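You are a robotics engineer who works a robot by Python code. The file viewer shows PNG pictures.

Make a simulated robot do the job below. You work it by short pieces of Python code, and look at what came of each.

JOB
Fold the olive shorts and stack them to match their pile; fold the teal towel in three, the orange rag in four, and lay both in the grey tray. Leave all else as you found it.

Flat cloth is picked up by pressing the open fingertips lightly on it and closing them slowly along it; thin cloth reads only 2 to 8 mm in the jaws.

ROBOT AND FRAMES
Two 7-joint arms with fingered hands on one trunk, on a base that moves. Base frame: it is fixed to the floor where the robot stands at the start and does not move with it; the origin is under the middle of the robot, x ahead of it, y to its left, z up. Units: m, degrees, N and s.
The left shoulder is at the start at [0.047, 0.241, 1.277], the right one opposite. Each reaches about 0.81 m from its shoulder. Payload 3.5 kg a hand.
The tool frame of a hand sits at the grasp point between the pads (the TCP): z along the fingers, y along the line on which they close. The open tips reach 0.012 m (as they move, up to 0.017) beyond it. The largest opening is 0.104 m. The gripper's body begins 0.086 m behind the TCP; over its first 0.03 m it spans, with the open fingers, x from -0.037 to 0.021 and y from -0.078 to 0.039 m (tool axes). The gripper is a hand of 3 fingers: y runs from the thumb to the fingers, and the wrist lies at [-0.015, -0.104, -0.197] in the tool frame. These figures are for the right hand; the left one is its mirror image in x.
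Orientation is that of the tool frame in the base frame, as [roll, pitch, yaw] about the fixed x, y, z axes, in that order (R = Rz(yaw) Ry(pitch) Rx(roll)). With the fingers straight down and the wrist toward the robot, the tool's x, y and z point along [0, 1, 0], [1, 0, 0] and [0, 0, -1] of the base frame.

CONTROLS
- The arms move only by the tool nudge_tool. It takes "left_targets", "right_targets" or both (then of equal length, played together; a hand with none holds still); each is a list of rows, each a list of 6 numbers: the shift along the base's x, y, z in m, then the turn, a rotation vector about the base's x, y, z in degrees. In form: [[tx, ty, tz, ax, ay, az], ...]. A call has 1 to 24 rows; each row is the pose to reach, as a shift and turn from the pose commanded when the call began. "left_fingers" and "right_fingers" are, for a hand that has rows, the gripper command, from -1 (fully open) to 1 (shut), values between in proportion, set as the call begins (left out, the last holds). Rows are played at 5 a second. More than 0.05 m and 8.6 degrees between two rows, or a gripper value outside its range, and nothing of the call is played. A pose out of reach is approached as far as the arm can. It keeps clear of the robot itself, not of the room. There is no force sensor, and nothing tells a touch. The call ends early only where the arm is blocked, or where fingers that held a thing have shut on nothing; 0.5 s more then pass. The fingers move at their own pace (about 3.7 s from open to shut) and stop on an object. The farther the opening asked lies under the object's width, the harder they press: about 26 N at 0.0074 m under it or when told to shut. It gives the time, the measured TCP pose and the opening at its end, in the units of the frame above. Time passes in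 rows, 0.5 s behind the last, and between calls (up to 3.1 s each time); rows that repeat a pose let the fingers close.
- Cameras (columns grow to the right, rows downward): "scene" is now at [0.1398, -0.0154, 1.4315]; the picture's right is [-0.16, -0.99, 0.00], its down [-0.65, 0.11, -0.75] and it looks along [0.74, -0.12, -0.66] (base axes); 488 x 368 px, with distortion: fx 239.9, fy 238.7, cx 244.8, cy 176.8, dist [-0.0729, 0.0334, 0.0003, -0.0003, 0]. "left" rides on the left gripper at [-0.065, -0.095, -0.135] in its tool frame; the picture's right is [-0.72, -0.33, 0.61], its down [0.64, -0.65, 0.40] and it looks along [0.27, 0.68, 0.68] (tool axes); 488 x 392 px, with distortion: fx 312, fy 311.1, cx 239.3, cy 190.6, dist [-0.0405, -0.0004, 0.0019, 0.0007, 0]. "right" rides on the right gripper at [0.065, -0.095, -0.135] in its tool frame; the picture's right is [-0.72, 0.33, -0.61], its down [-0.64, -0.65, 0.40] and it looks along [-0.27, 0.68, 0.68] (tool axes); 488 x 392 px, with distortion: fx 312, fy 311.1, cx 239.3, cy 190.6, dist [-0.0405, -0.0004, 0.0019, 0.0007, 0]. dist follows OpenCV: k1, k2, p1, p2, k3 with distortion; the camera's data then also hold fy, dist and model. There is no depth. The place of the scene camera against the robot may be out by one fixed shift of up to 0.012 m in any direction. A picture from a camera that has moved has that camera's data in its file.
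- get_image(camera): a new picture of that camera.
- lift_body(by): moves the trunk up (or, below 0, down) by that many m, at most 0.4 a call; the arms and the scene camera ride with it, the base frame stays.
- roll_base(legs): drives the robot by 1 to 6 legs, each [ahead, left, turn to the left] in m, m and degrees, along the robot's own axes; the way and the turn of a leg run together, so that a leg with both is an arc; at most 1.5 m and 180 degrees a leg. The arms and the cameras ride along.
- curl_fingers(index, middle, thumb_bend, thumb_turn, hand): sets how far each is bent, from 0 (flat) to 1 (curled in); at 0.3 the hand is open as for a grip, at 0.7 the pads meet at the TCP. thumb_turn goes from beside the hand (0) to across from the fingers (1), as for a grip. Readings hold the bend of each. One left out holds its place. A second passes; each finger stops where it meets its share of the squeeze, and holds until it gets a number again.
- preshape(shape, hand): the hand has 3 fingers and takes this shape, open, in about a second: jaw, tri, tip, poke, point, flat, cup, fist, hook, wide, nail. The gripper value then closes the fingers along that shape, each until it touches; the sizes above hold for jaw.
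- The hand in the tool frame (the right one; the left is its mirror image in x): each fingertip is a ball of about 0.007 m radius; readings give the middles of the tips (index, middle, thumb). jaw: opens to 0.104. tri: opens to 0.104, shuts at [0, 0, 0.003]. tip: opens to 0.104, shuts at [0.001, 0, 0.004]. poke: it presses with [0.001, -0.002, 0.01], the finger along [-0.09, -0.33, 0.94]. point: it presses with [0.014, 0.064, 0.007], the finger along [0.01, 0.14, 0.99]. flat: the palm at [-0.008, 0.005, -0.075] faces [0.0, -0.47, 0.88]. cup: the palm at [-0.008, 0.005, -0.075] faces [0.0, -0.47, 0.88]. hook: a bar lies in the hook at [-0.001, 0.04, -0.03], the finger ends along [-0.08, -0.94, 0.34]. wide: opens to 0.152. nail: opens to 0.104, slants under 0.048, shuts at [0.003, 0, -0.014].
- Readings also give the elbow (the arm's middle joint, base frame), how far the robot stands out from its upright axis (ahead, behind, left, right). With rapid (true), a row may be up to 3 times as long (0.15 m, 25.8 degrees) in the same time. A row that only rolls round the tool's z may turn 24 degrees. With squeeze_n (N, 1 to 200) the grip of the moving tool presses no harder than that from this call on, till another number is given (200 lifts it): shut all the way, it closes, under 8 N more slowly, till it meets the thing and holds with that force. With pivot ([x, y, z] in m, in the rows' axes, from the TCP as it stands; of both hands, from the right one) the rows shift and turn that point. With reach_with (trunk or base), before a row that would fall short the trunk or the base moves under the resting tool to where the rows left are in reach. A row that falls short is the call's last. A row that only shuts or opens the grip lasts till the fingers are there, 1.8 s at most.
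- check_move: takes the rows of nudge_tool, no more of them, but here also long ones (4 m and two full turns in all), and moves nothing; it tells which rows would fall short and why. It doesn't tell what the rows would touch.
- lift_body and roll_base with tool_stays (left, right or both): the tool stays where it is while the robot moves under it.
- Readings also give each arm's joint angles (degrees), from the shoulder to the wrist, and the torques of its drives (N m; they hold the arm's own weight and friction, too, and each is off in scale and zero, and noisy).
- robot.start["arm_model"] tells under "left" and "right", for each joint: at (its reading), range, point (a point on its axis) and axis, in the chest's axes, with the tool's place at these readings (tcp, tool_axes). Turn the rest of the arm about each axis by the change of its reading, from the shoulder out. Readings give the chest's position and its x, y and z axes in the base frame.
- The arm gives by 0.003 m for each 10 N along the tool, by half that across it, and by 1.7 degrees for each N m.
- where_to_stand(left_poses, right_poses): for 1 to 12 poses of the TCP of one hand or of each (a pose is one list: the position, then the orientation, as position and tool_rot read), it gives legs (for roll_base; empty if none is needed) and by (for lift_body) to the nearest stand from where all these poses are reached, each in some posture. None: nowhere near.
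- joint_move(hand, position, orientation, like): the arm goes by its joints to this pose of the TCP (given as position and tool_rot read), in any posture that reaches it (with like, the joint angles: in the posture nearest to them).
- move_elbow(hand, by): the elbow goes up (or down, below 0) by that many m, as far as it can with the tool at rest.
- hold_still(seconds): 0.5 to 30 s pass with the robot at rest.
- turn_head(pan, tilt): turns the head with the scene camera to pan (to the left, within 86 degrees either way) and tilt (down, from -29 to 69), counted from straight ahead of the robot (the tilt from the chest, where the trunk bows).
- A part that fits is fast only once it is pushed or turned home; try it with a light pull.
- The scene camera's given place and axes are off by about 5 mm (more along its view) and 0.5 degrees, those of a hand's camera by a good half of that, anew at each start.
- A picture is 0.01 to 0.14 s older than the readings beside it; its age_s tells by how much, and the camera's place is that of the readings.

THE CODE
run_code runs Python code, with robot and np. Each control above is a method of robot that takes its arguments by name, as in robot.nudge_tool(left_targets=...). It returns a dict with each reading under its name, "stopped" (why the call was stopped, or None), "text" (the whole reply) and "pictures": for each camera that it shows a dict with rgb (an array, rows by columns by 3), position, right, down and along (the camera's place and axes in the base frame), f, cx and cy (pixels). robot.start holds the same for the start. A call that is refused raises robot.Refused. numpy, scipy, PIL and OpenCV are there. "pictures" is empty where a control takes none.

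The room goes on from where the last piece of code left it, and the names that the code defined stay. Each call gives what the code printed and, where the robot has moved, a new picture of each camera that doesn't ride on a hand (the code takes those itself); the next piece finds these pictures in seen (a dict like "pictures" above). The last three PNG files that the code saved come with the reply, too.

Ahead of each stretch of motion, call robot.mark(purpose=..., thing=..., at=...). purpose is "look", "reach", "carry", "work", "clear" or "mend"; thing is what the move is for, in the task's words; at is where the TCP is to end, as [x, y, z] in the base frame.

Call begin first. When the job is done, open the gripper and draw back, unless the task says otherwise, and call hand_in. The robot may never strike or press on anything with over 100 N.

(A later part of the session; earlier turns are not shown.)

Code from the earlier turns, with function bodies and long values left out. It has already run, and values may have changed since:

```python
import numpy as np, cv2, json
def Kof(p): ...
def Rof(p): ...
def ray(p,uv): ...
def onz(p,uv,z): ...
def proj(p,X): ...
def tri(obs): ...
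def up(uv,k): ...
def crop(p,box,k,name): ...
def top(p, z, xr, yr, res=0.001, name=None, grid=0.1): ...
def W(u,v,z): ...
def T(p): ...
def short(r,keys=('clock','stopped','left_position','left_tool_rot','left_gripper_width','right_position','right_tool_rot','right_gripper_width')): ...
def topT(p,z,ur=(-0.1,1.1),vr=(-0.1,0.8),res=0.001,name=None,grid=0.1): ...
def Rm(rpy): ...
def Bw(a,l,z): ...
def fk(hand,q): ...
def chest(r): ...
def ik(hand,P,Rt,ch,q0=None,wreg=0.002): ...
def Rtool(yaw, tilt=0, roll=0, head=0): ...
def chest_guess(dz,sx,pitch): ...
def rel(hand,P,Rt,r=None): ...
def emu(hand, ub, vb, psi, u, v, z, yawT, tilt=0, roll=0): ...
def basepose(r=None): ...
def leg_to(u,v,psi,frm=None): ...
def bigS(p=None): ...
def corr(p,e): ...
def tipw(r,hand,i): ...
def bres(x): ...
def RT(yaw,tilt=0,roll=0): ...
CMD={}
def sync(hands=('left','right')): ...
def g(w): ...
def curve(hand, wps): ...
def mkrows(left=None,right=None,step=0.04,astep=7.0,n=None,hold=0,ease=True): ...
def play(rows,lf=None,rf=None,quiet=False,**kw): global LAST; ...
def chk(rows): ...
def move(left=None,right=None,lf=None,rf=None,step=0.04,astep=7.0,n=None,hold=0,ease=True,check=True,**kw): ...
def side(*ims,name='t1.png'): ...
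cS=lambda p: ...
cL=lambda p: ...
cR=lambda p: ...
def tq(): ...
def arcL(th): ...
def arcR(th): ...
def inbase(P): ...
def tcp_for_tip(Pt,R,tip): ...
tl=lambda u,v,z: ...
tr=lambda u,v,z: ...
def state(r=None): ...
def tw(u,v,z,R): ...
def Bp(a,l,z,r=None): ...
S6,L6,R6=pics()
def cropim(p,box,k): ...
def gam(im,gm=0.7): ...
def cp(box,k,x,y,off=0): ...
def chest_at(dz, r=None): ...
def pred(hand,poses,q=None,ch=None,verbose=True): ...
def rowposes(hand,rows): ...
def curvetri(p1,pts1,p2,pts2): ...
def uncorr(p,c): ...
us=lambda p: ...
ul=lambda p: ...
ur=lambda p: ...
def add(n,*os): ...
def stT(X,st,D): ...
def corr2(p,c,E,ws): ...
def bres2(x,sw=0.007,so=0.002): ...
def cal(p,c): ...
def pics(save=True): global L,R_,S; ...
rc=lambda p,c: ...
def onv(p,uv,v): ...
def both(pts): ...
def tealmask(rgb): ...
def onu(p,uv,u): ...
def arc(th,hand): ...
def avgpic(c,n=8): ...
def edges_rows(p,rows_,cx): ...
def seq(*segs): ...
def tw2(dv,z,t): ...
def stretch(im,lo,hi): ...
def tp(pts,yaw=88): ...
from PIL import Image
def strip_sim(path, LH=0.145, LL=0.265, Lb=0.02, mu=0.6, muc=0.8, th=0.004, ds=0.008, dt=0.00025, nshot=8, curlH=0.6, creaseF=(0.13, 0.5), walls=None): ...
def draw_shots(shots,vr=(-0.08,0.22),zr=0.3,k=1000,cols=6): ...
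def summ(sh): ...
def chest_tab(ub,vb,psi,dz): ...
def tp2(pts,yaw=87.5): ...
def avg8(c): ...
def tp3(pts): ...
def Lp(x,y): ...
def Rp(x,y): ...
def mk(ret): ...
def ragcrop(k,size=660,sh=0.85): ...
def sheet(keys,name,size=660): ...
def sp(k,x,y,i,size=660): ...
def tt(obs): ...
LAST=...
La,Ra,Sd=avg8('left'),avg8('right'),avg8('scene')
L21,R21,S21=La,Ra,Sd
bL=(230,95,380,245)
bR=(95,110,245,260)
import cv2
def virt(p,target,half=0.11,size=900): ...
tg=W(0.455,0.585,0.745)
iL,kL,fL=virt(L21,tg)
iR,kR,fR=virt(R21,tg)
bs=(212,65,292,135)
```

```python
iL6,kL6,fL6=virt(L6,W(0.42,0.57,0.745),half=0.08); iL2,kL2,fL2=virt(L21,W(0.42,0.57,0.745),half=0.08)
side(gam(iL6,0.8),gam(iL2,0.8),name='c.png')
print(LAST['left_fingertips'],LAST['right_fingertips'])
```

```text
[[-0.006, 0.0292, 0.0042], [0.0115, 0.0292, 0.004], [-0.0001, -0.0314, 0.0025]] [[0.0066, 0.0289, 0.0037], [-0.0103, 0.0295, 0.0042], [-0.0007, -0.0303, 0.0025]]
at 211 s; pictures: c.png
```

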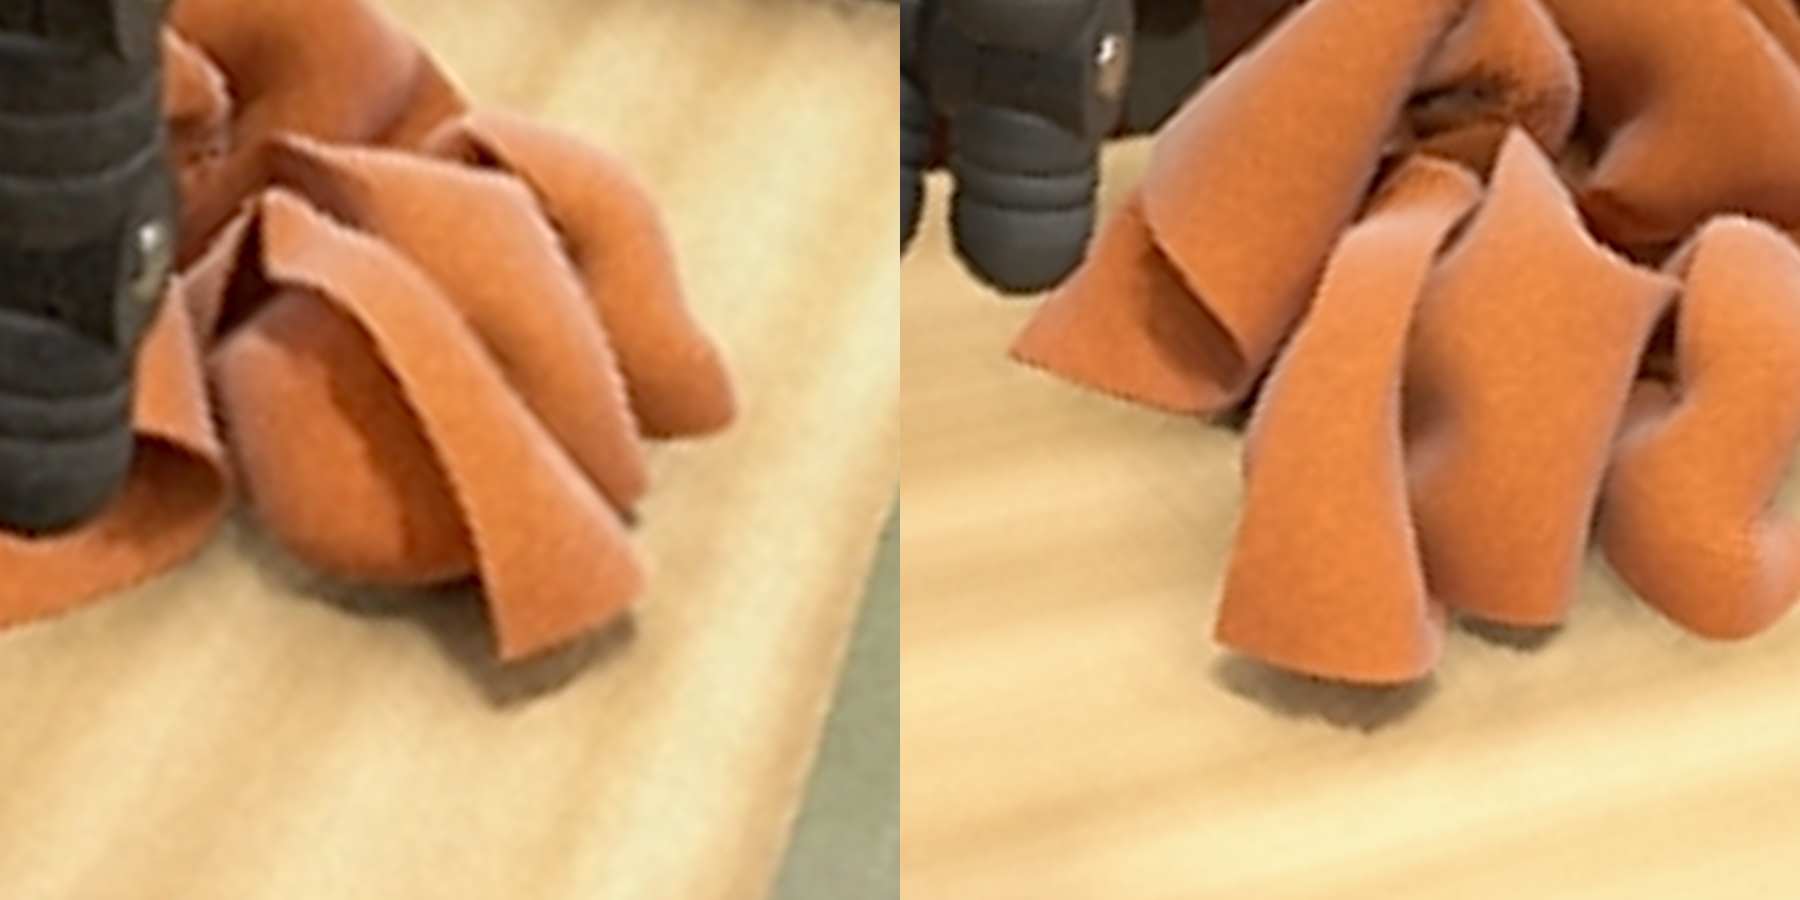

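```python
poly=np.array([(1215,640),(1230,570),(1248,480),(1260,410),(1290,345),(1320,290),(1340,240)],float)
ss=np.linspace(0,len(poly)-1,200); pl=np.c_[np.interp(ss,np.arange(len(poly)),poly[:,0]),np.interp(ss,np.arange(len(poly)),poly[:,1])]
for p in [(501,660),(490,600),(470,530),(445,460),(410,395),(370,335),(320,285)]:
    best=min((tri([(L6,kL6(*p)),(L21,kL2(*q,900))])+(tuple(q.round()),) for q in pl),key=lambda o:o[1][0])
    print(p,T(best[0]).round(4),best[1],best[2])
print('A',tt([(L6,kL6(501,660)),(L21,kL2(1215,640,900))]))
print('near edge',tt([(L6,kL6(570,632)),(L21,kL2(1320,678,900))]),tt([(L6,kL6(630,603)),(L21,kL2(1410,682,900))]))
print('bulge',[T(onz(L6,kL6(*p),0.726)).round(3) for p in [(300,562),(400,585),(470,578)]])
```

```text
(501, 660) [0.3896 0.5495 0.7276] [0.0001, 0.0001] (np.float64(1216.0), np.float64(636.0))
(490, 600) [0.393  0.5528 0.7375] [0.0001, 0.0001] (np.float64(1228.0), np.float64(579.0))
(470, 530) [0.3973 0.558  0.7483] [0.0, 0.0] (np.float64(1242.0), np.float64(508.0))
(445, 460) [0.4016 0.564  0.7586] [0.0001, 0.0001] (np.float64(1255.0), np.float64(436.0))
(410, 395) [0.4085 0.573  0.7652] [0.0, 0.0] (np.float64(1280.0), np.float64(366.0))
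(370, 335) [0.4175 0.5838 0.7688] [0.0, 0.0] (np.float64(1314.0), np.float64(301.0))
(320, 285) [0.4258 0.5964 0.7705] [0.0, 0.0] (np.float64(1339.0), np.float64(243.0))
A (array([0.3895, 0.5492, 0.7273]), [0.0004, 0.0004])
near edge (array([0.4063, 0.5418, 0.7207]), [0.001, 0.001]) (array([0.4206, 0.5358, 0.7192]), [0.0006, 0.0006])
bulge [array([0.403, 0.592, 0.726]), array([0.403, 0.573, 0.726]), array([0.409, 0.562, 0.726])]
at 211 s; pictures: none, as the robot has not moved
```

```python
def thumbpose(u,v,z,yaw,tilt,w,roll=0):
    R=RT(yaw,tilt,roll); return (tcp_for_tip(W(u,v,z),R,[0,-(w/2+0.0085),0.0025]),R)
for yaw,tilt in [(25,40),(30,38),(35,38)]:
    wps=[thumbpose(0.36,0.535,0.78,yaw+8,tilt-8,0.065),thumbpose(0.372,0.562,0.739,yaw,tilt,0.065),thumbpose(0.402,0.563,0.737,yaw,tilt,0.065),thumbpose(0.402,0.541,0.765,yaw,tilt,0.065)]
    rows=mkrows(left=wps); print(yaw,tilt); t=robot.check_move(left_targets=rows['left'])['text']; print(t[:250]); o=pred('left',rowposes('left',rows)); print([int(x[0][3]) for x in o])
```

```text
25 40
left hand would fall short: row 8, 9, 10, 11 (row 8: the arm is stretched; short by 0.021 m and 5.0 degrees; the last pose is in reach with the trunk moved by -0.1 m; with reach_with the robot looks for a place from which the rows are in reach)
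left 
left end q [ 81.  -2. -18.  11.  99. -57. -97.] maxerr 0.0194 elbow end [0.221 0.209 0.968] lowest [0.129 0.172 0.91 ]
[96, 90, 83, 75, 65, 51, 27, 11, 11, 11, 11]
30 38
left hand would fall short: row 7, 8, 9 (row 7: the arm is stretched; short by 0.011 m and 3.0 degrees; another posture of the arm reaches the last pose; with reach_with the robot looks for a place from which the rows are in reach)
left fingertips at
left end q [ 74.   1. -22.  29.  93. -51. -83.] maxerr 0.013 elbow end [0.209 0.194 0.931] lowest [0.146 0.177 0.911]
[95, 88, 79, 69, 57, 40, 12, 11, 11, 29]
35 38
left hand would fall short: row 7 (row 7: the arm is stretched; short by 0.02 m and 2.0 degrees; another posture of the arm reaches the last pose; with reach_with the robot looks for a place from which the rows are in reach)
left fingertips at the la
left end q [ 69.   4. -26.  41.  90. -44. -73.] maxerr 0.0065 elbow end [0.197 0.181 0.906] lowest [0.162 0.177 0.906]
[94, 86, 76, 65, 50, 22, 11, 16, 41]
at 211 s; pictures: scene
```

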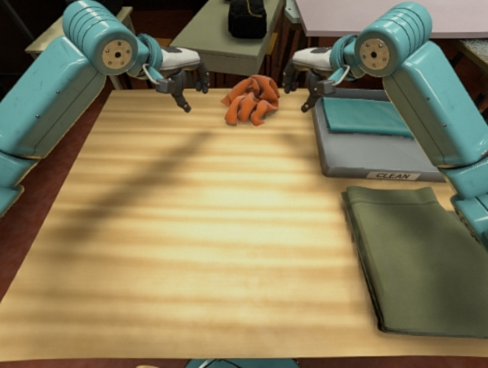

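```python
for dz in (-0.21,-0.24,-0.255,-0.27):
    ch=chest_tab(0.4405,-0.1944,90.5,dz); print('dz',dz, T(ch[0]).round(3))
    wps=[thumbpose(0.36,0.535,0.78,36,32,0.065),thumbpose(0.372,0.562,0.739,28,40,0.065),thumbpose(0.402,0.563,0.737,28,40,0.065),thumbpose(0.402,0.541,0.765,28,40,0.065),thumbpose(0.30,0.50,0.765,45,30,0.0)]
    o=pred('left',rowposes('left',mkrows(left=wps)),ch=ch); print(min(int(x[0][3]) for x in o))
    o=pred('right',rowposes('right',mkrows(right=[thumbpose(0.50,0.53,0.77,125,22,0.04),thumbpose(0.495,0.544,0.73,125,22,0.04),thumbpose(0.53,0.50,0.73,120,0,0.04)])),ch=ch)
print(T(chest(LAST)[0]))
```

```text
dz -0.21 [ 0.44  -0.117  1.069]
left end q [ 83.   7. -21.   4.  96. -58. -90.] maxerr 0.0356 elbow end [0.171 0.19  0.983] lowest [0.131 0.159 0.922]
4
right end q [ 76.   5. -46.  41.  45. -55.  -6.] maxerr 0.0 elbow end [0.682 0.181 0.941] lowest [0.718 0.162 0.911]
dz -0.24 [ 0.44  -0.096  1.039]
left end q [ 89.   8. -24.   4.  97. -64. -86.] maxerr 0.0487 elbow end [0.167 0.215 0.967] lowest [0.133 0.178 0.888]
4
right end q [ 76.   9. -45.  57.  42. -64.   1.] maxerr 0.0 elbow end [0.707 0.194 0.897] lowest [0.719 0.179 0.873]
dz -0.255 [ 0.44  -0.086  1.024]
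left end q [ 57.  25. -26.  84.  67. -49. -30.] maxerr 0.0026 elbow end [0.079 0.124 0.817] lowest [0.079 0.124 0.817]
12
right end q [ 77.  11. -45.  64.  42. -68.   4.] maxerr 0.0 elbow end [0.717 0.202 0.88 ] lowest [0.727 0.187 0.855]
dz -0.27 [ 0.439 -0.075  1.009]
left end q [ 57.  27. -25.  89.  66. -51. -26.] maxerr 0.0 elbow end [0.073 0.13  0.802] lowest [0.073 0.13  0.802]
32
right end q [ 78.  13. -45.  69.  42. -71.   6.] maxerr 0.0 elbow end [0.726 0.211 0.864] lowest [0.734 0.195 0.84 ]
[ 0.4443729  -0.09730455  1.0693    ]
at 211 s; pictures: none, as the robot has not moved
```

```python
robot.mark(purpose='reach',thing='orange rag',at=[float(x) for x in thumbpose(0.372,0.562,0.741,26,40,0.065)[0]])
LAST=robot.lift_body(by=-0.05,tool_stays='right'); print(LAST['stopped']); sync(); state(); print(T(chest(LAST)[0]))
pre=[thumbpose(0.345,0.525,0.775,38,30,0.065),thumbpose(0.370,0.560,0.742,26,40,0.065)]
full=pre+[thumbpose(0.402,0.563,0.737,26,40,0.065),thumbpose(0.402,0.541,0.765,26,40,0.065)]
rows=mkrows(left=full); t=chk(rows); pred('left',rowposes('left',rows))
if 'fall short' not in t:
    move(left=pre,lf=g(0.065),step=0.03)
    La,Ra,Sd=avg8('left'),avg8('right'),avg8('scene'); pics()
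    tg=W(0.41,0.565,0.75)
    iL,kL,fL=virt(La,tg,half=0.07); iR,kR,fR=virt(Ra,tg,half=0.09)
    side(gam(iL,0.8),gam(iR,0.8),name='c.png')
```

```text
None
t 212.0 stopped None
left T [0.3393 0.4519 0.8251] err [0. 0. 0.] rot [169.7, 0.1, 163.9] w 0.0437 q [68.2, 24.1, -35.7, 105.1, 39.0, -82.2, 18.2]
right T [0.5587 0.4506 0.8764] err [0. 0. 0.] rot [169.7, 0.1, -140.1] w 0.0445 q [75.6, 26.0, -35.6, 105.6, 44.3, -87.1, 20.4]
elbows [0.095 0.173 0.847] [0.801 0.189 0.879]
[ 0.44333719 -0.0755954   1.0191    ]
10 rows: every row is in reach
left fingertips at the last pose, as now bent (base frame): [[0.99, -0.233, 0.808], [0.979, -0.22, 0.808], [0.95, -0.258, 0.77]]
left end q [ 73.   5. -21.  49.  87. -56. -69.] maxerr 0.0001 elbow end [0.186 0.202 0.856] lowest [0.105 0.175 0.843]
t 214.7 stopped None
left T [0.3977 0.5727 0.7696] err [ 1.  -0.2 -0.7] rot [140.4, 0.0, 128.3] w 0.0635 q [79.0, 5.3, -21.4, 31.2, 95.9, -58.4, -82.6]
right T [0.5588 0.4507 0.8754] err [ 0.   0.1 -1. ] rot [169.8, 0.1, -140.1] w 0.0445 q [75.5, 26.0, -35.6, 105.6, 44.3, -87.1, 20.4]
elbows [0.186 0.218 0.886] [0.801 0.189 0.879]
noise 3.0644378707047766
noise 2.5572725533886183
noise 1.0541307590833868
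at 215 s; pictures: scene, h.png, c.png
```

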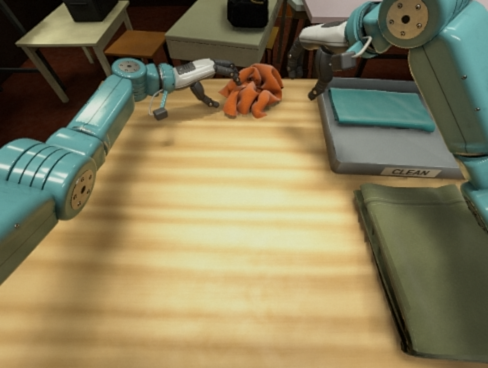

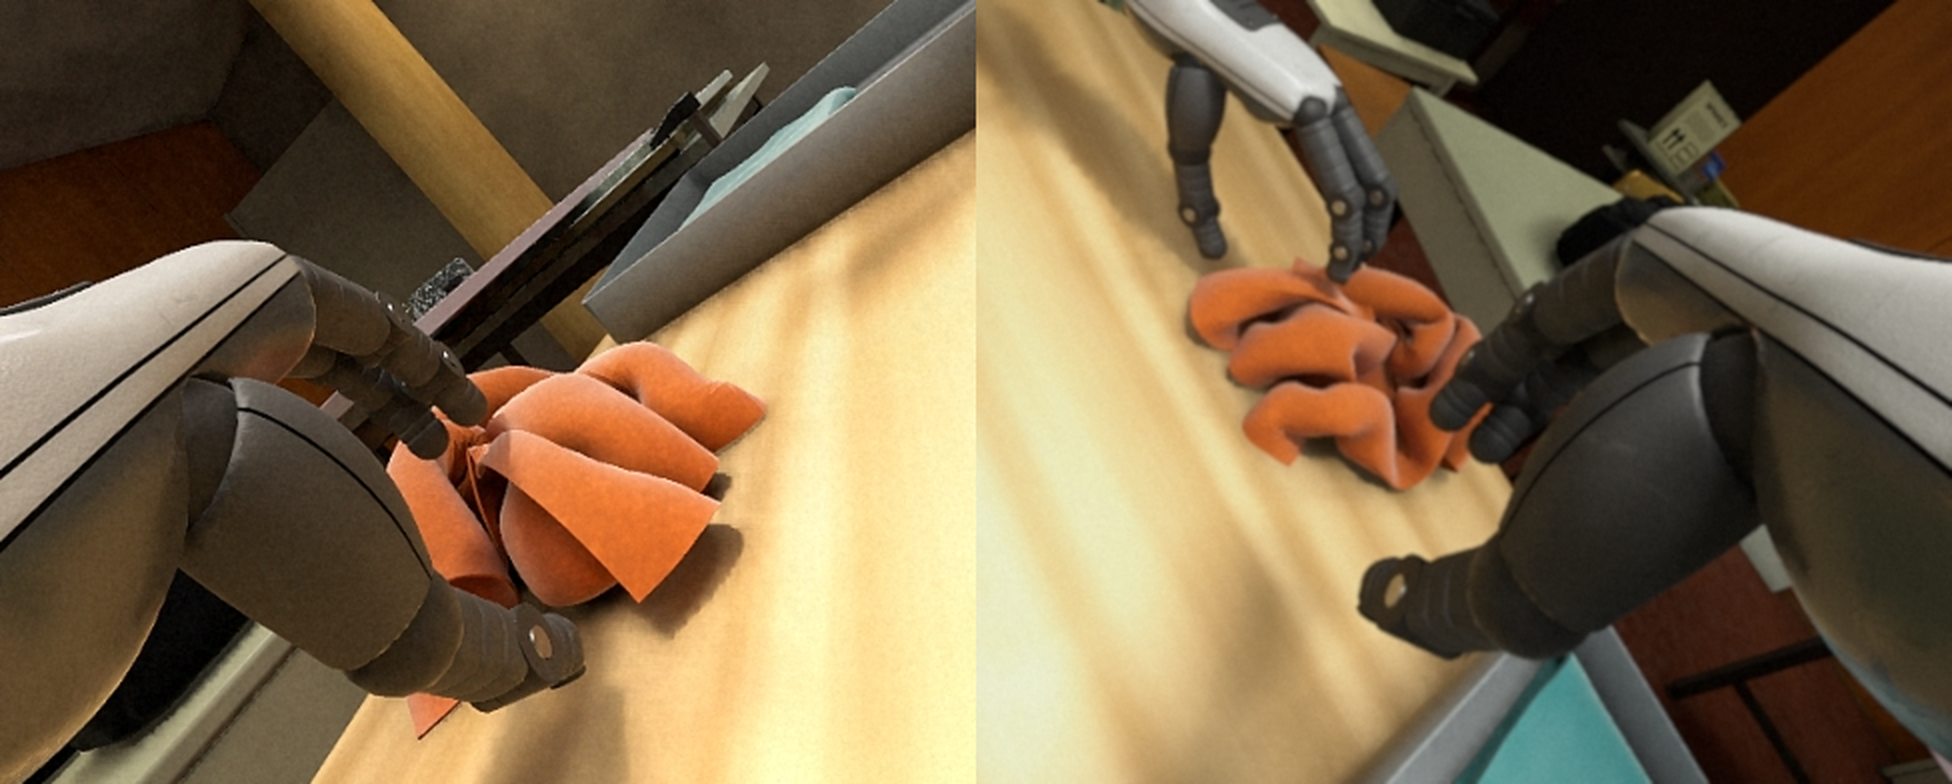

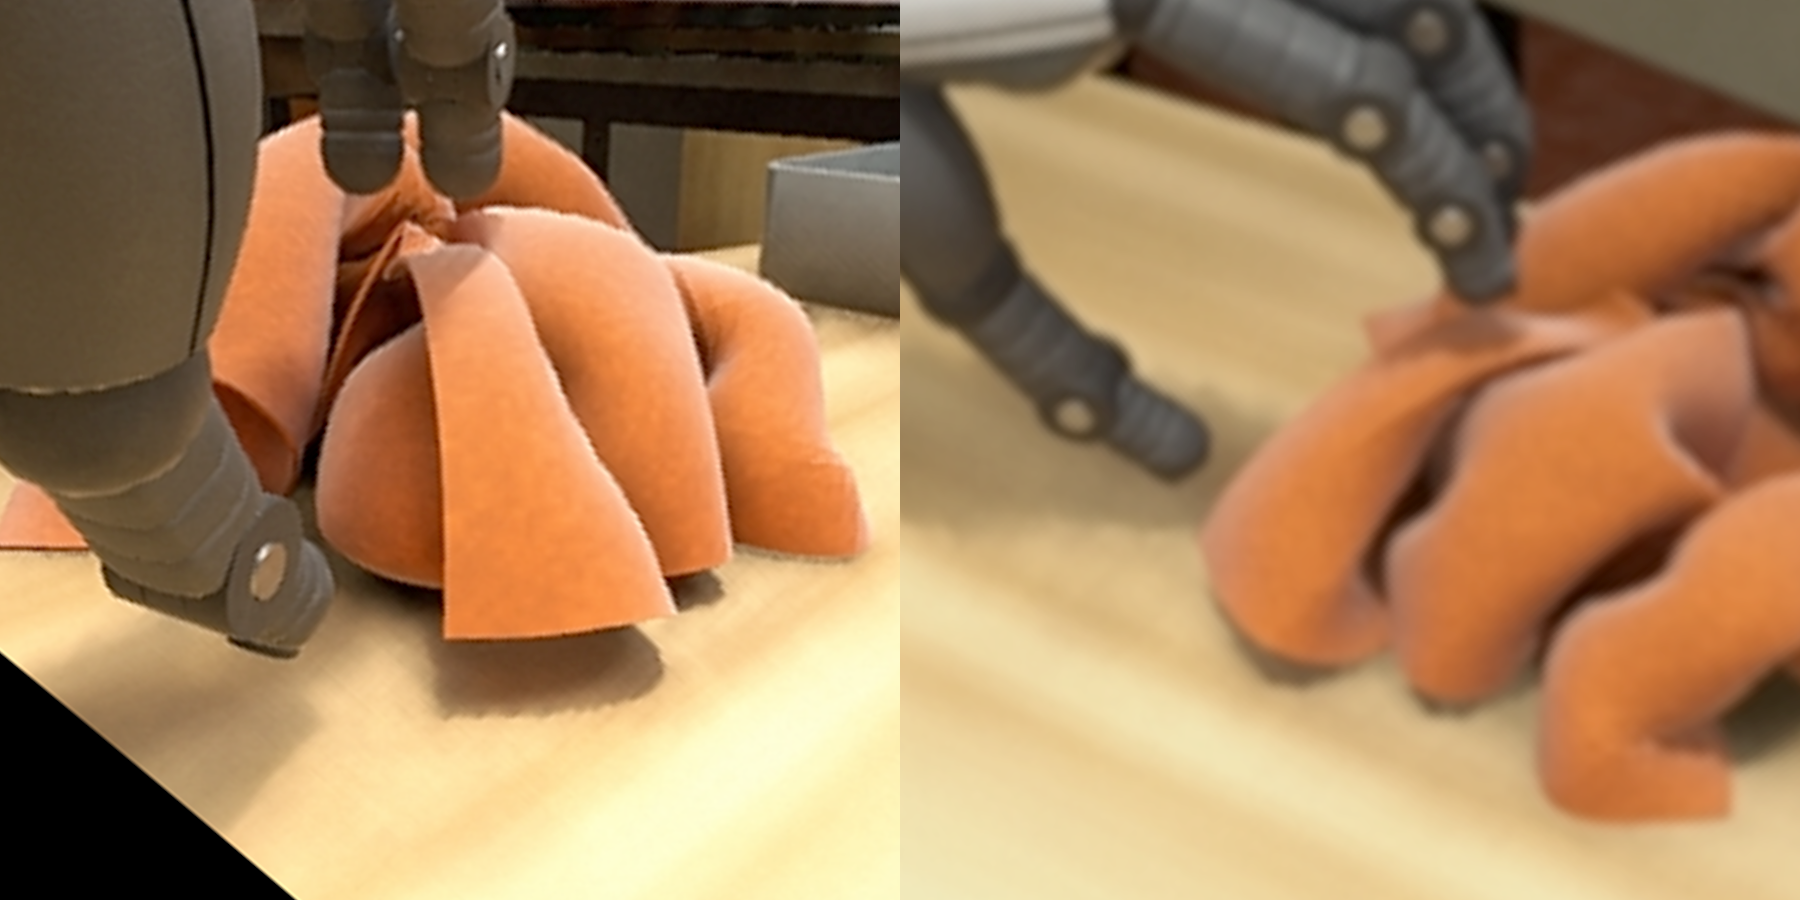

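```python
L22,R22=La,Ra
print('A',tt([(L22,kL(444,638)),(L21,kL2(1215,640,900))]),tt([(L22,kL(444,638)),(R22,kR(1203,545,900))]))
print('A2',tt([(L22,kL(678,613)),(L21,kL2(1425,675,900))]))
for p in [(444,560),(441,480),(435,400),(424,320),(410,260)]:
    best=min((tri([(L22,kL(*p)),(L21,kL2(*q,900))])+(tuple(q.round()),) for q in pl),key=lambda o:o[1][0])
    print(p,T(best[0]).round(4),best[1],best[2])
print('bulge', [T(onz(L22,kL(*p),z)).round(4) for p,z in [((440,588),0.728),((380,577),0.728),((325,535),0.733),((318,490),0.74)]])
print('bulge L21',[T(onz(L21,kL2(1244,465,900),z)).round(4) for z in (0.73,0.74)])
tipc=np.array(LAST['left_position'])+Rm(LAST['left_tool_rot'])@np.array(LAST['left_fingertips'][2]); print(T(tipc),fR(tipc),fL(tipc))
for p in [(1170,445),(1075,412),(1000,300)]:
    o,d=ray(R22,kR(*p,900)); Rl=Rm(LAST['left_tool_rot']); P0=np.array(LAST['left_position'])
    ol,dl=Rl.T@(o-P0),Rl.T@d; s=-ol[0]/dl[0]; print('thumb in tool',(ol+s*dl).round(4))
```

```text
A (array([0.3881, 0.544 , 0.7333]), [0.0005, 0.0005]) (array([0.3883, 0.5437, 0.7326]), [0.0013, 0.0013])
A2 (array([0.4205, 0.5281, 0.7311]), [0.0003, 0.0003])
(444, 560) [0.3922 0.5486 0.7425] [0.0, 0.0] (np.float64(1229.0), np.float64(577.0))
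(441, 480) [0.396  0.5529 0.7522] [0.0, 0.0] (np.float64(1241.0), np.float64(513.0))
(435, 400) [0.3997 0.5578 0.7621] [0.0, 0.0] (np.float64(1254.0), np.float64(447.0))
(424, 320) [0.4078 0.5682 0.7705] [0.0, 0.0] (np.float64(1283.0), np.float64(360.0))
(410, 260) [0.4211 0.5853 0.7754] [0.0, 0.0] (np.float64(1331.0), np.float64(263.0))
bulge [array([0.4063, 0.5635, 0.728 ]), array([0.4022, 0.5732, 0.728 ]), array([0.3996, 0.5837, 0.733 ]), array([0.4005, 0.5862, 0.74  ])]
bulge L21 [array([0.4044, 0.5872, 0.73  ]), array([0.4021, 0.5769, 0.74  ])]
[0.37181817 0.55956139 0.7420864 ] (np.float64(279.3676622593341), np.float64(434.08445640120857)) (np.float64(277.799545498537), np.float64(584.9388985670091))
thumb in tool [ 0.     -0.0438  0.0039]
thumb in tool [ 0.     -0.054  -0.0144]
thumb in tool [ 0.     -0.046  -0.0437]
at 215 s; pictures: none, as the robot has not moved
```

```python
wps=[thumbpose(*p,26,40,0.065) for p in [(0.391,0.559,0.737),(0.400,0.552,0.737),(0.403,0.546,0.746),(0.4025,0.543,0.758)]]
robot.mark(purpose='reach',thing='orange rag',at=[float(x) for x in wps[-1][0]])
move(left=wps,step=0.009)
La,Ra=avg8('left'),avg8('right')
iL,kL,fL=virt(La,tg,half=0.07); iR,kR,fR=virt(Ra,tg,half=0.09)
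side(gam(iL,0.8),gam(iR,0.8),name='c.png')
```

```text
t 216.7 stopped None
left T [0.4302 0.5557 0.785 ] err [ 0.9 -0.1 -1.3] rot [140.4, 0.0, 128.3] w 0.0635 q [73.5, 5.9, -24.5, 47.0, 90.7, -54.2, -70.1]
right T [0.5588 0.4507 0.8755] err [ 0.   0.1 -0.9] rot [169.8, 0.1, -140.1] w 0.0445 q [75.5, 26.0, -35.6, 105.6, 44.3, -87.1, 20.4]
elbows [0.184 0.205 0.86 ] [0.801 0.189 0.879]
noise 3.057720643255263
noise 3.5539782812782335
at 217 s; pictures: scene, c.png
```

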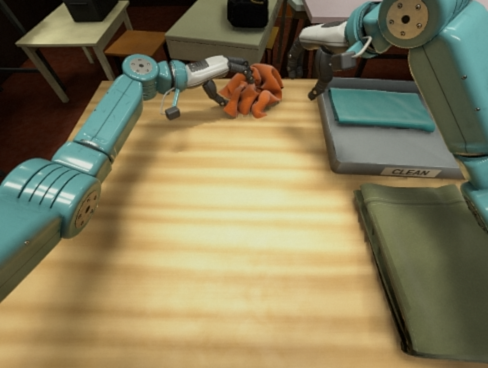

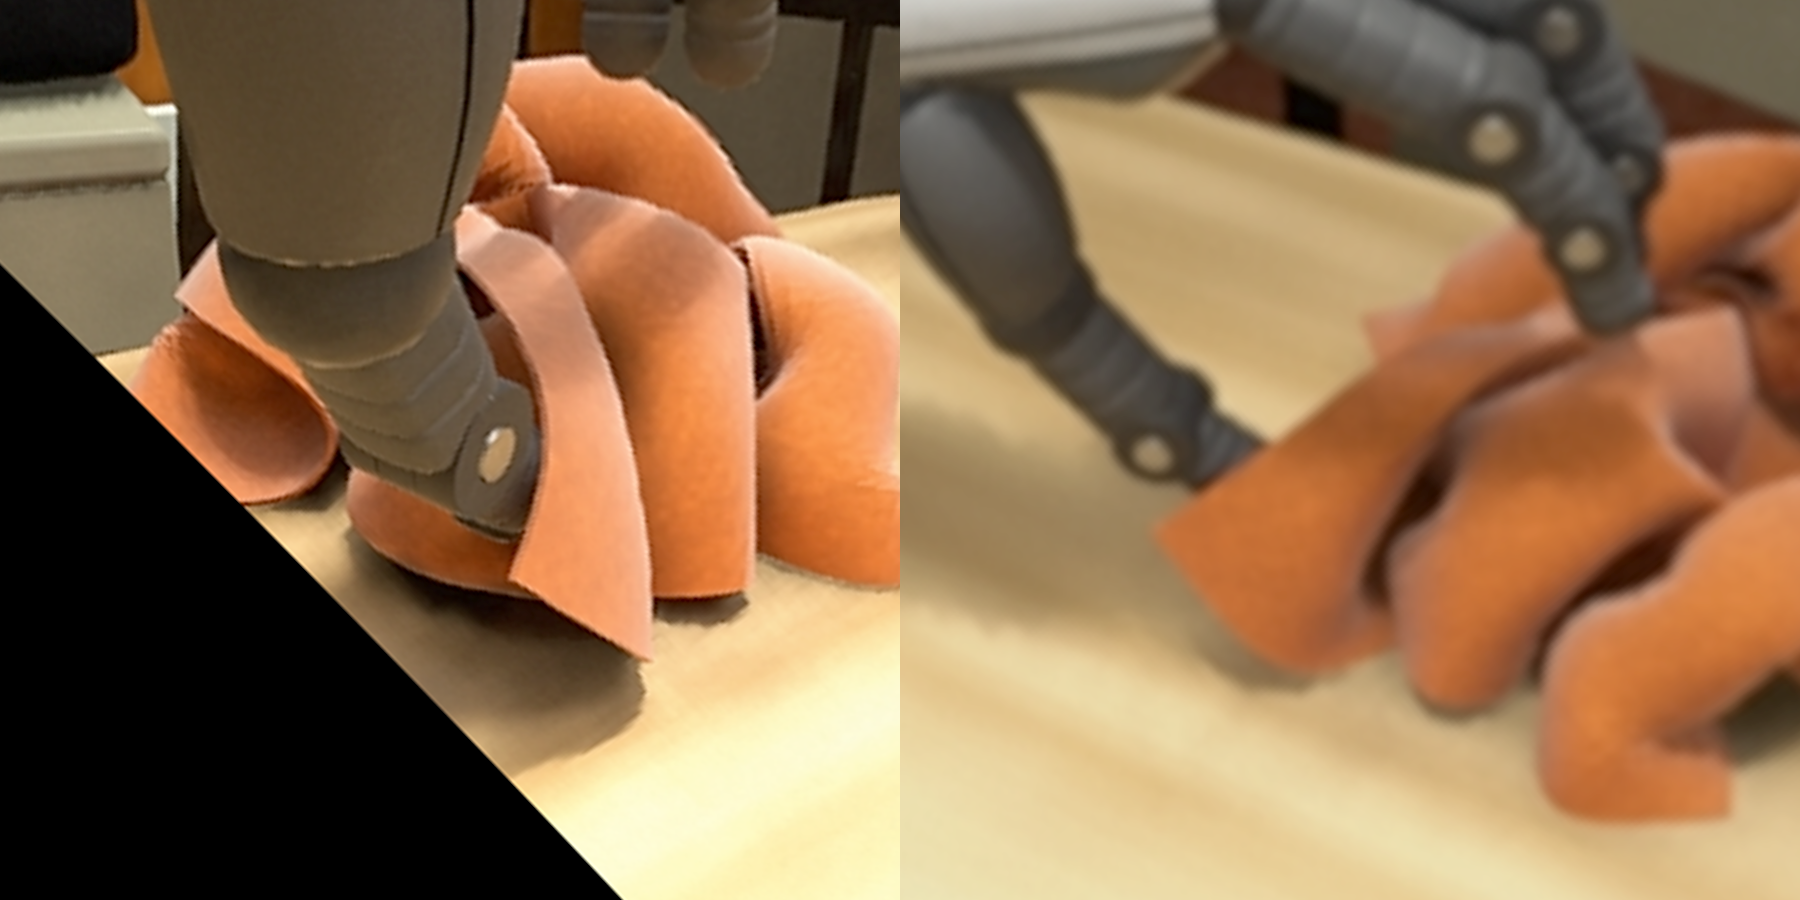

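```python
tipc=np.array(LAST['left_position'])+Rm(LAST['left_tool_rot'])@np.array(LAST['left_fingertips'][2]); print('tip',T(tipc).round(4),fL(tipc),fR(tipc))
print('A',tt([(La,kL(510,577)),(Ra,kR(1155,530,900))]))
polyR=np.array([(1155,530),(1210,485),(1262,450),(1330,400),(1400,355),(1480,325)],float)
ss=np.linspace(0,len(polyR)-1,200); plR=np.c_[np.interp(ss,np.arange(len(polyR)),polyR[:,0]),np.interp(ss,np.arange(len(polyR)),polyR[:,1])]
for p in [(528,530),(543,480),(547,430),(538,380),(515,330),(485,290)]:
    best=min((tri([(La,kL(*p)),(Ra,kR(*q,900))])+(tuple(q.round()),) for q in plR),key=lambda o:o[1][0])
    print(p,T(best[0]).round(4),best[1],best[2])
print('A2',tt([(La,kL(652,660)),(Ra,kR(1300,668,900))]))
```

```text
tip [0.4043 0.5426 0.7575] (np.float64(505.04893324926456), np.float64(468.76552511146974)) (np.float64(364.3657788927771), np.float64(474.37386802921833))
A (array([0.392 , 0.5237, 0.7533]), [0.0008, 0.0008])
(528, 530) [0.3965 0.527  0.7577] [0.0, 0.0] (np.float64(1184.0), np.float64(506.0))
(543, 480) [0.4004 0.5294 0.7624] [0.0, 0.0] (np.float64(1208.0), np.float64(487.0))
(547, 430) [0.4048 0.5345 0.7662] [0.0, 0.0] (np.float64(1242.0), np.float64(464.0))
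(538, 380) [0.4091 0.5422 0.7696] [0.0, 0.0] (np.float64(1283.0), np.float64(434.0))
(515, 330) [0.4135 0.5535 0.7725] [0.0, 0.0] (np.float64(1335.0), np.float64(397.0))
(485, 290) [0.418  0.5675 0.7739] [0.0, 0.0] (np.float64(1393.0), np.float64(360.0))
A2 (array([0.421 , 0.5279, 0.7275]), [0.0007, 0.0007])
at 217 s; pictures: none, as the robot has not moved
```

```python
wps=[thumbpose(*p,26,40,0.065) for p in [(0.405,0.5405,0.749),(0.4085,0.538,0.745)]]
move(left=wps,n=3)
La,Ra=avg8('left'),avg8('right')
iL,kL,fL=virt(La,tg,half=0.07); iR,kR,fR=virt(Ra,tg,half=0.09)
side(gam(iL,0.8),gam(iR,0.8),name='c.png')
tipc=np.array(LAST['left_position'])+Rm(LAST['left_tool_rot'])@np.array(LAST['left_fingertips'][2]); print('tip',T(tipc).round(4),fL(tipc),fR(tipc))
```

```text
t 217.9 stopped None
left T [0.4363 0.551  0.7718] err [ 1.   0.2 -1.5] rot [140.3, 0.1, 128.2] w 0.0635 q [71.9, 5.3, -24.5, 47.4, 90.6, -53.3, -71.2]
right T [0.5588 0.4508 0.8755] err [ 0.   0.2 -0.9] rot [169.8, 0.1, -140.1] w 0.0445 q [75.5, 26.0, -35.6, 105.6, 44.3, -87.1, 20.4]
elbows [0.187 0.2   0.852] [0.801 0.189 0.879]
noise 7.554361226231006
noise 3.7732644346050757
tip [0.4105 0.5379 0.7442] (np.float64(552.1974104689953), np.float64(549.060998215541)) (np.float64(380.30962502299553), np.float64(551.0849636434143))
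at 218 s; pictures: scene, c.png
```

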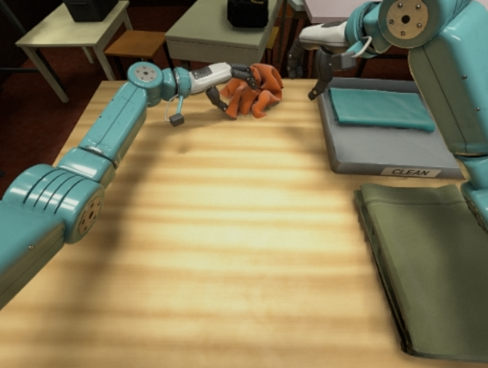

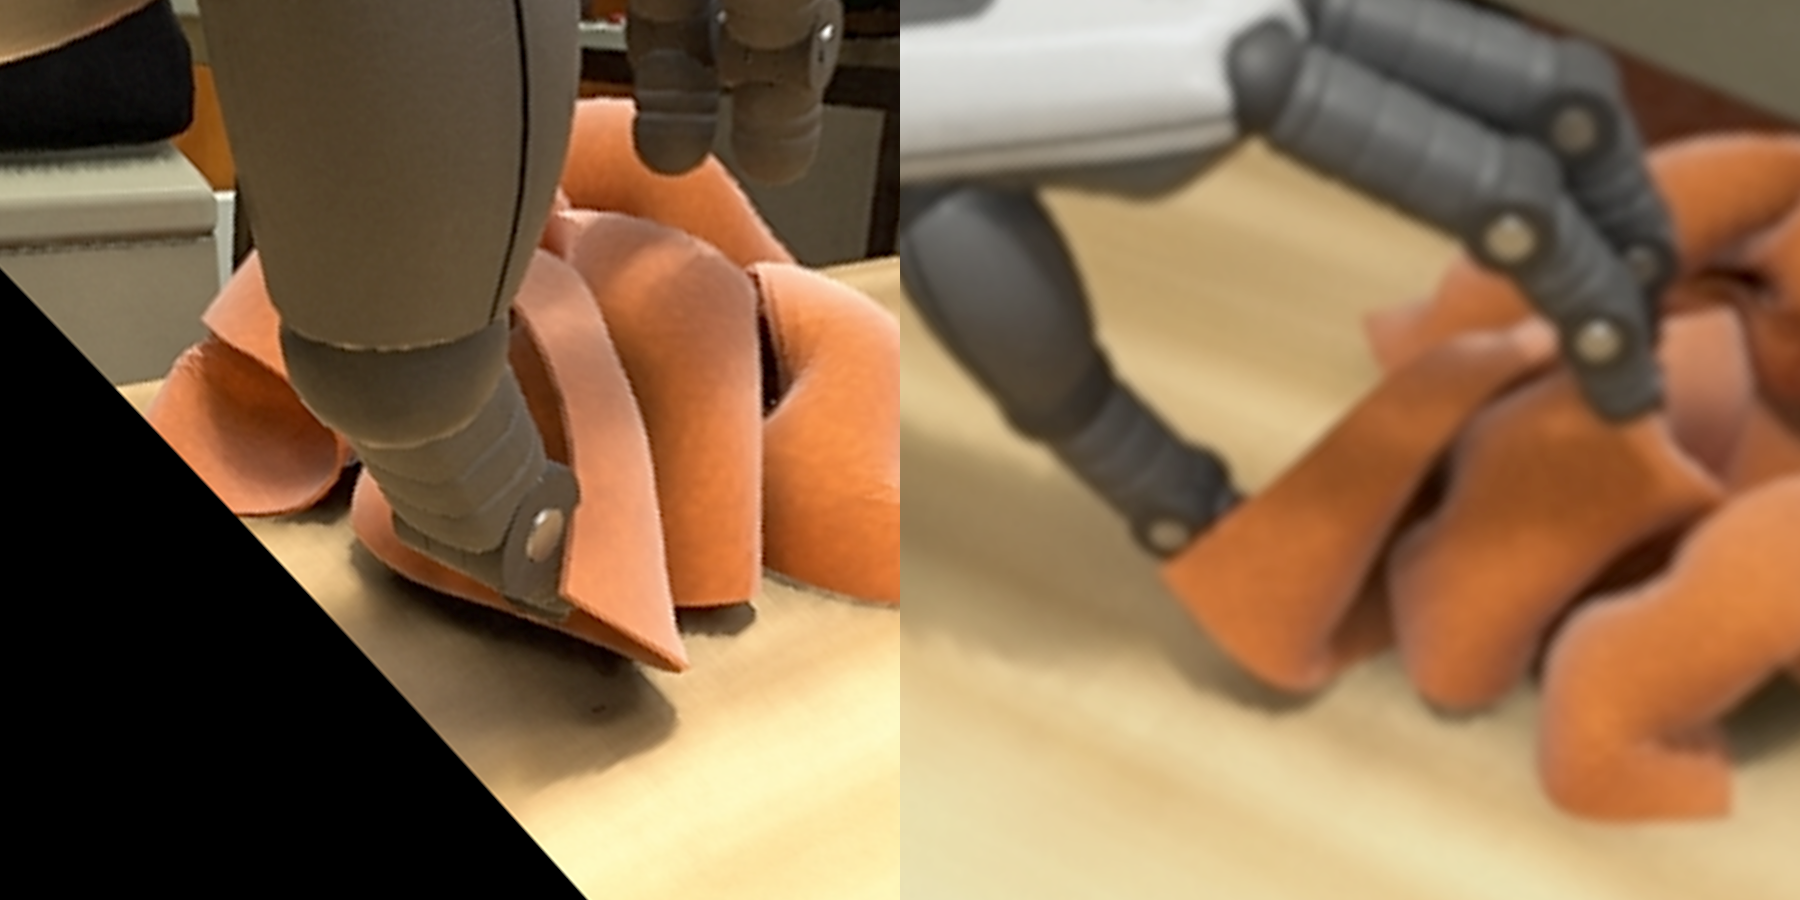

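```python
P,Rr=CMD['left']; y=Rr[:,1]
robot.mark(purpose='reach',thing='orange rag',at=[float(x) for x in P-0.029*y])
move(left=[(P-0.029*y,Rr)],n=11,hold=2,ease=False,lf=1.0)
La,Ra=avg8('left'),avg8('right')
iL,kL,fL=virt(La,tg,half=0.07); iR,kR,fR=virt(Ra,tg,half=0.09)
side(gam(iL,0.8),gam(iR,0.8),name='c.png')
print(LAST['left_fingertips'])
```

```text
t 221.0 stopped None
left T [0.416  0.5415 0.7539] err [ 0.7  0.3 -0.7] rot [140.3, 0.0, 128.3] w 0.0 q [68.3, 7.7, -23.2, 50.4, 91.5, -54.5, -72.7]
right T [0.5588 0.4507 0.8755] err [ 0.   0.1 -0.9] rot [169.8, 0.1, -140.1] w 0.0445 q [75.5, 26.0, -35.6, 105.6, 44.3, -87.1, 20.4]
elbows [0.174 0.189 0.837] [0.801 0.189 0.879]
noise 10.239349554712817
noise 3.531907640752741
[[-0.0066, 0.0035, 0.0039], [0.0107, 0.0033, 0.0053], [0.0, -0.0107, 0.0046]]
at 221 s; pictures: scene, c.png
```

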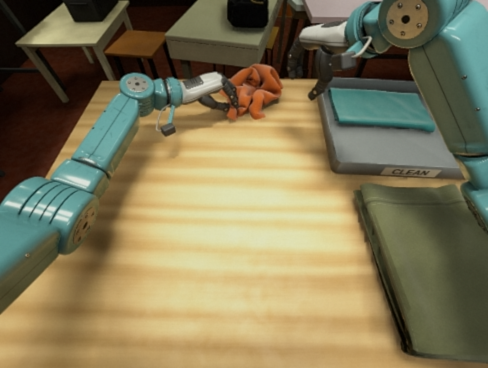

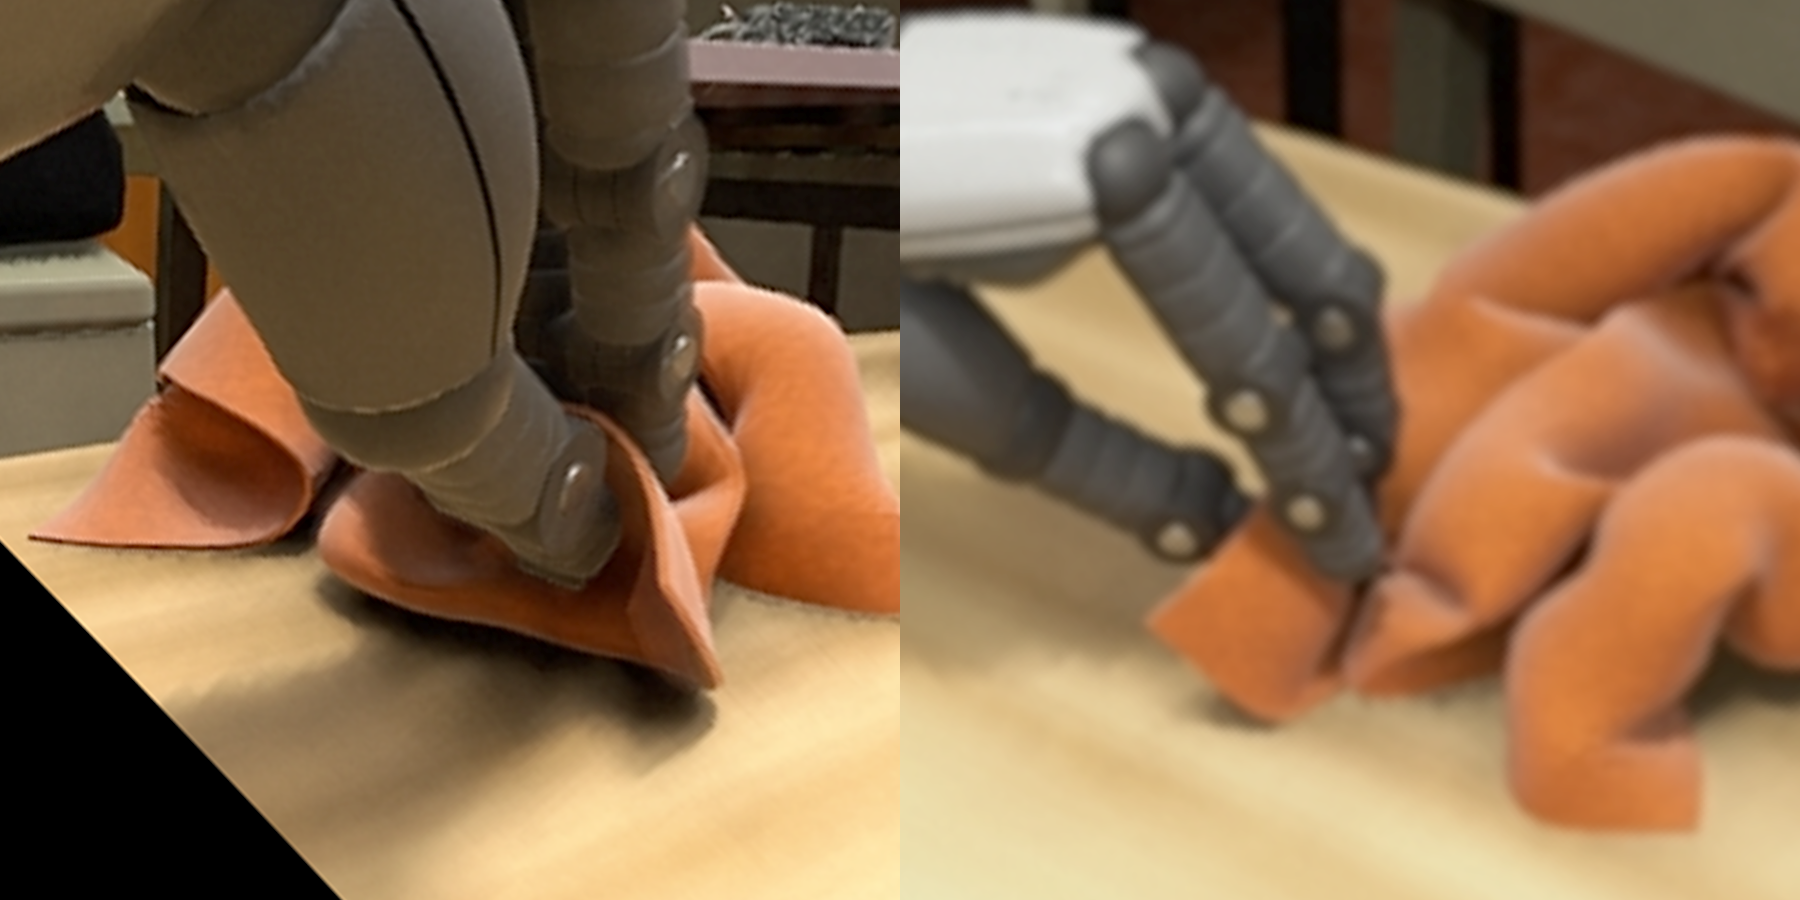

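```python
wp=[(W(0.395,0.532,0.772),RT(28,38)),(W(0.345,0.52,0.785),RT(32,34))]
rows=mkrows(left=wp,step=0.02); pred('left',rowposes('left',rows))
robot.mark(purpose='work',thing='orange rag',at=[float(x) for x in wp[-1][0]])
move(left=wp,step=0.02)
La,Ra,Sd=avg8('left'),avg8('right'),avg8('scene')
tg=W(0.41,0.55,0.75)
iL,kL,fL=virt(La,W(0.38,0.535,0.765),half=0.08); iR,kR,fR=virt(Ra,W(0.43,0.56,0.75),half=0.13)
side(gam(iL,0.8),gam(iR,0.8),name='c.png')
Image.fromarray(gam(cropim(Sd,(190,55,300,135),12),0.85)).save('c2.png')
```

```text
left end q [ 63.  21. -25.  73.  83. -55. -50.] maxerr 0.0 elbow end [0.108 0.163 0.827] lowest [0.126 0.17  0.827]
t 222.9 stopped None
left T [0.3463 0.5196 0.7842] err [ 1.4 -0.1 -0.8] rot [146.2, 0.3, 133.9] w 0.0 q [64.0, 21.3, -26.5, 72.2, 84.6, -54.3, -50.3]
right T [0.5588 0.4508 0.8754] err [ 0.   0.2 -1. ] rot [169.8, 0.1, -140.1] w 0.0445 q [75.4, 26.0, -35.6, 105.5, 44.3, -87.0, 20.4]
elbows [0.106 0.164 0.83 ] [0.801 0.188 0.879]
noise 3.221576043826114
noise 3.4558304970541562
noise 1.0514915031507188
at 223 s; pictures: scene, c.png, c2.png
```

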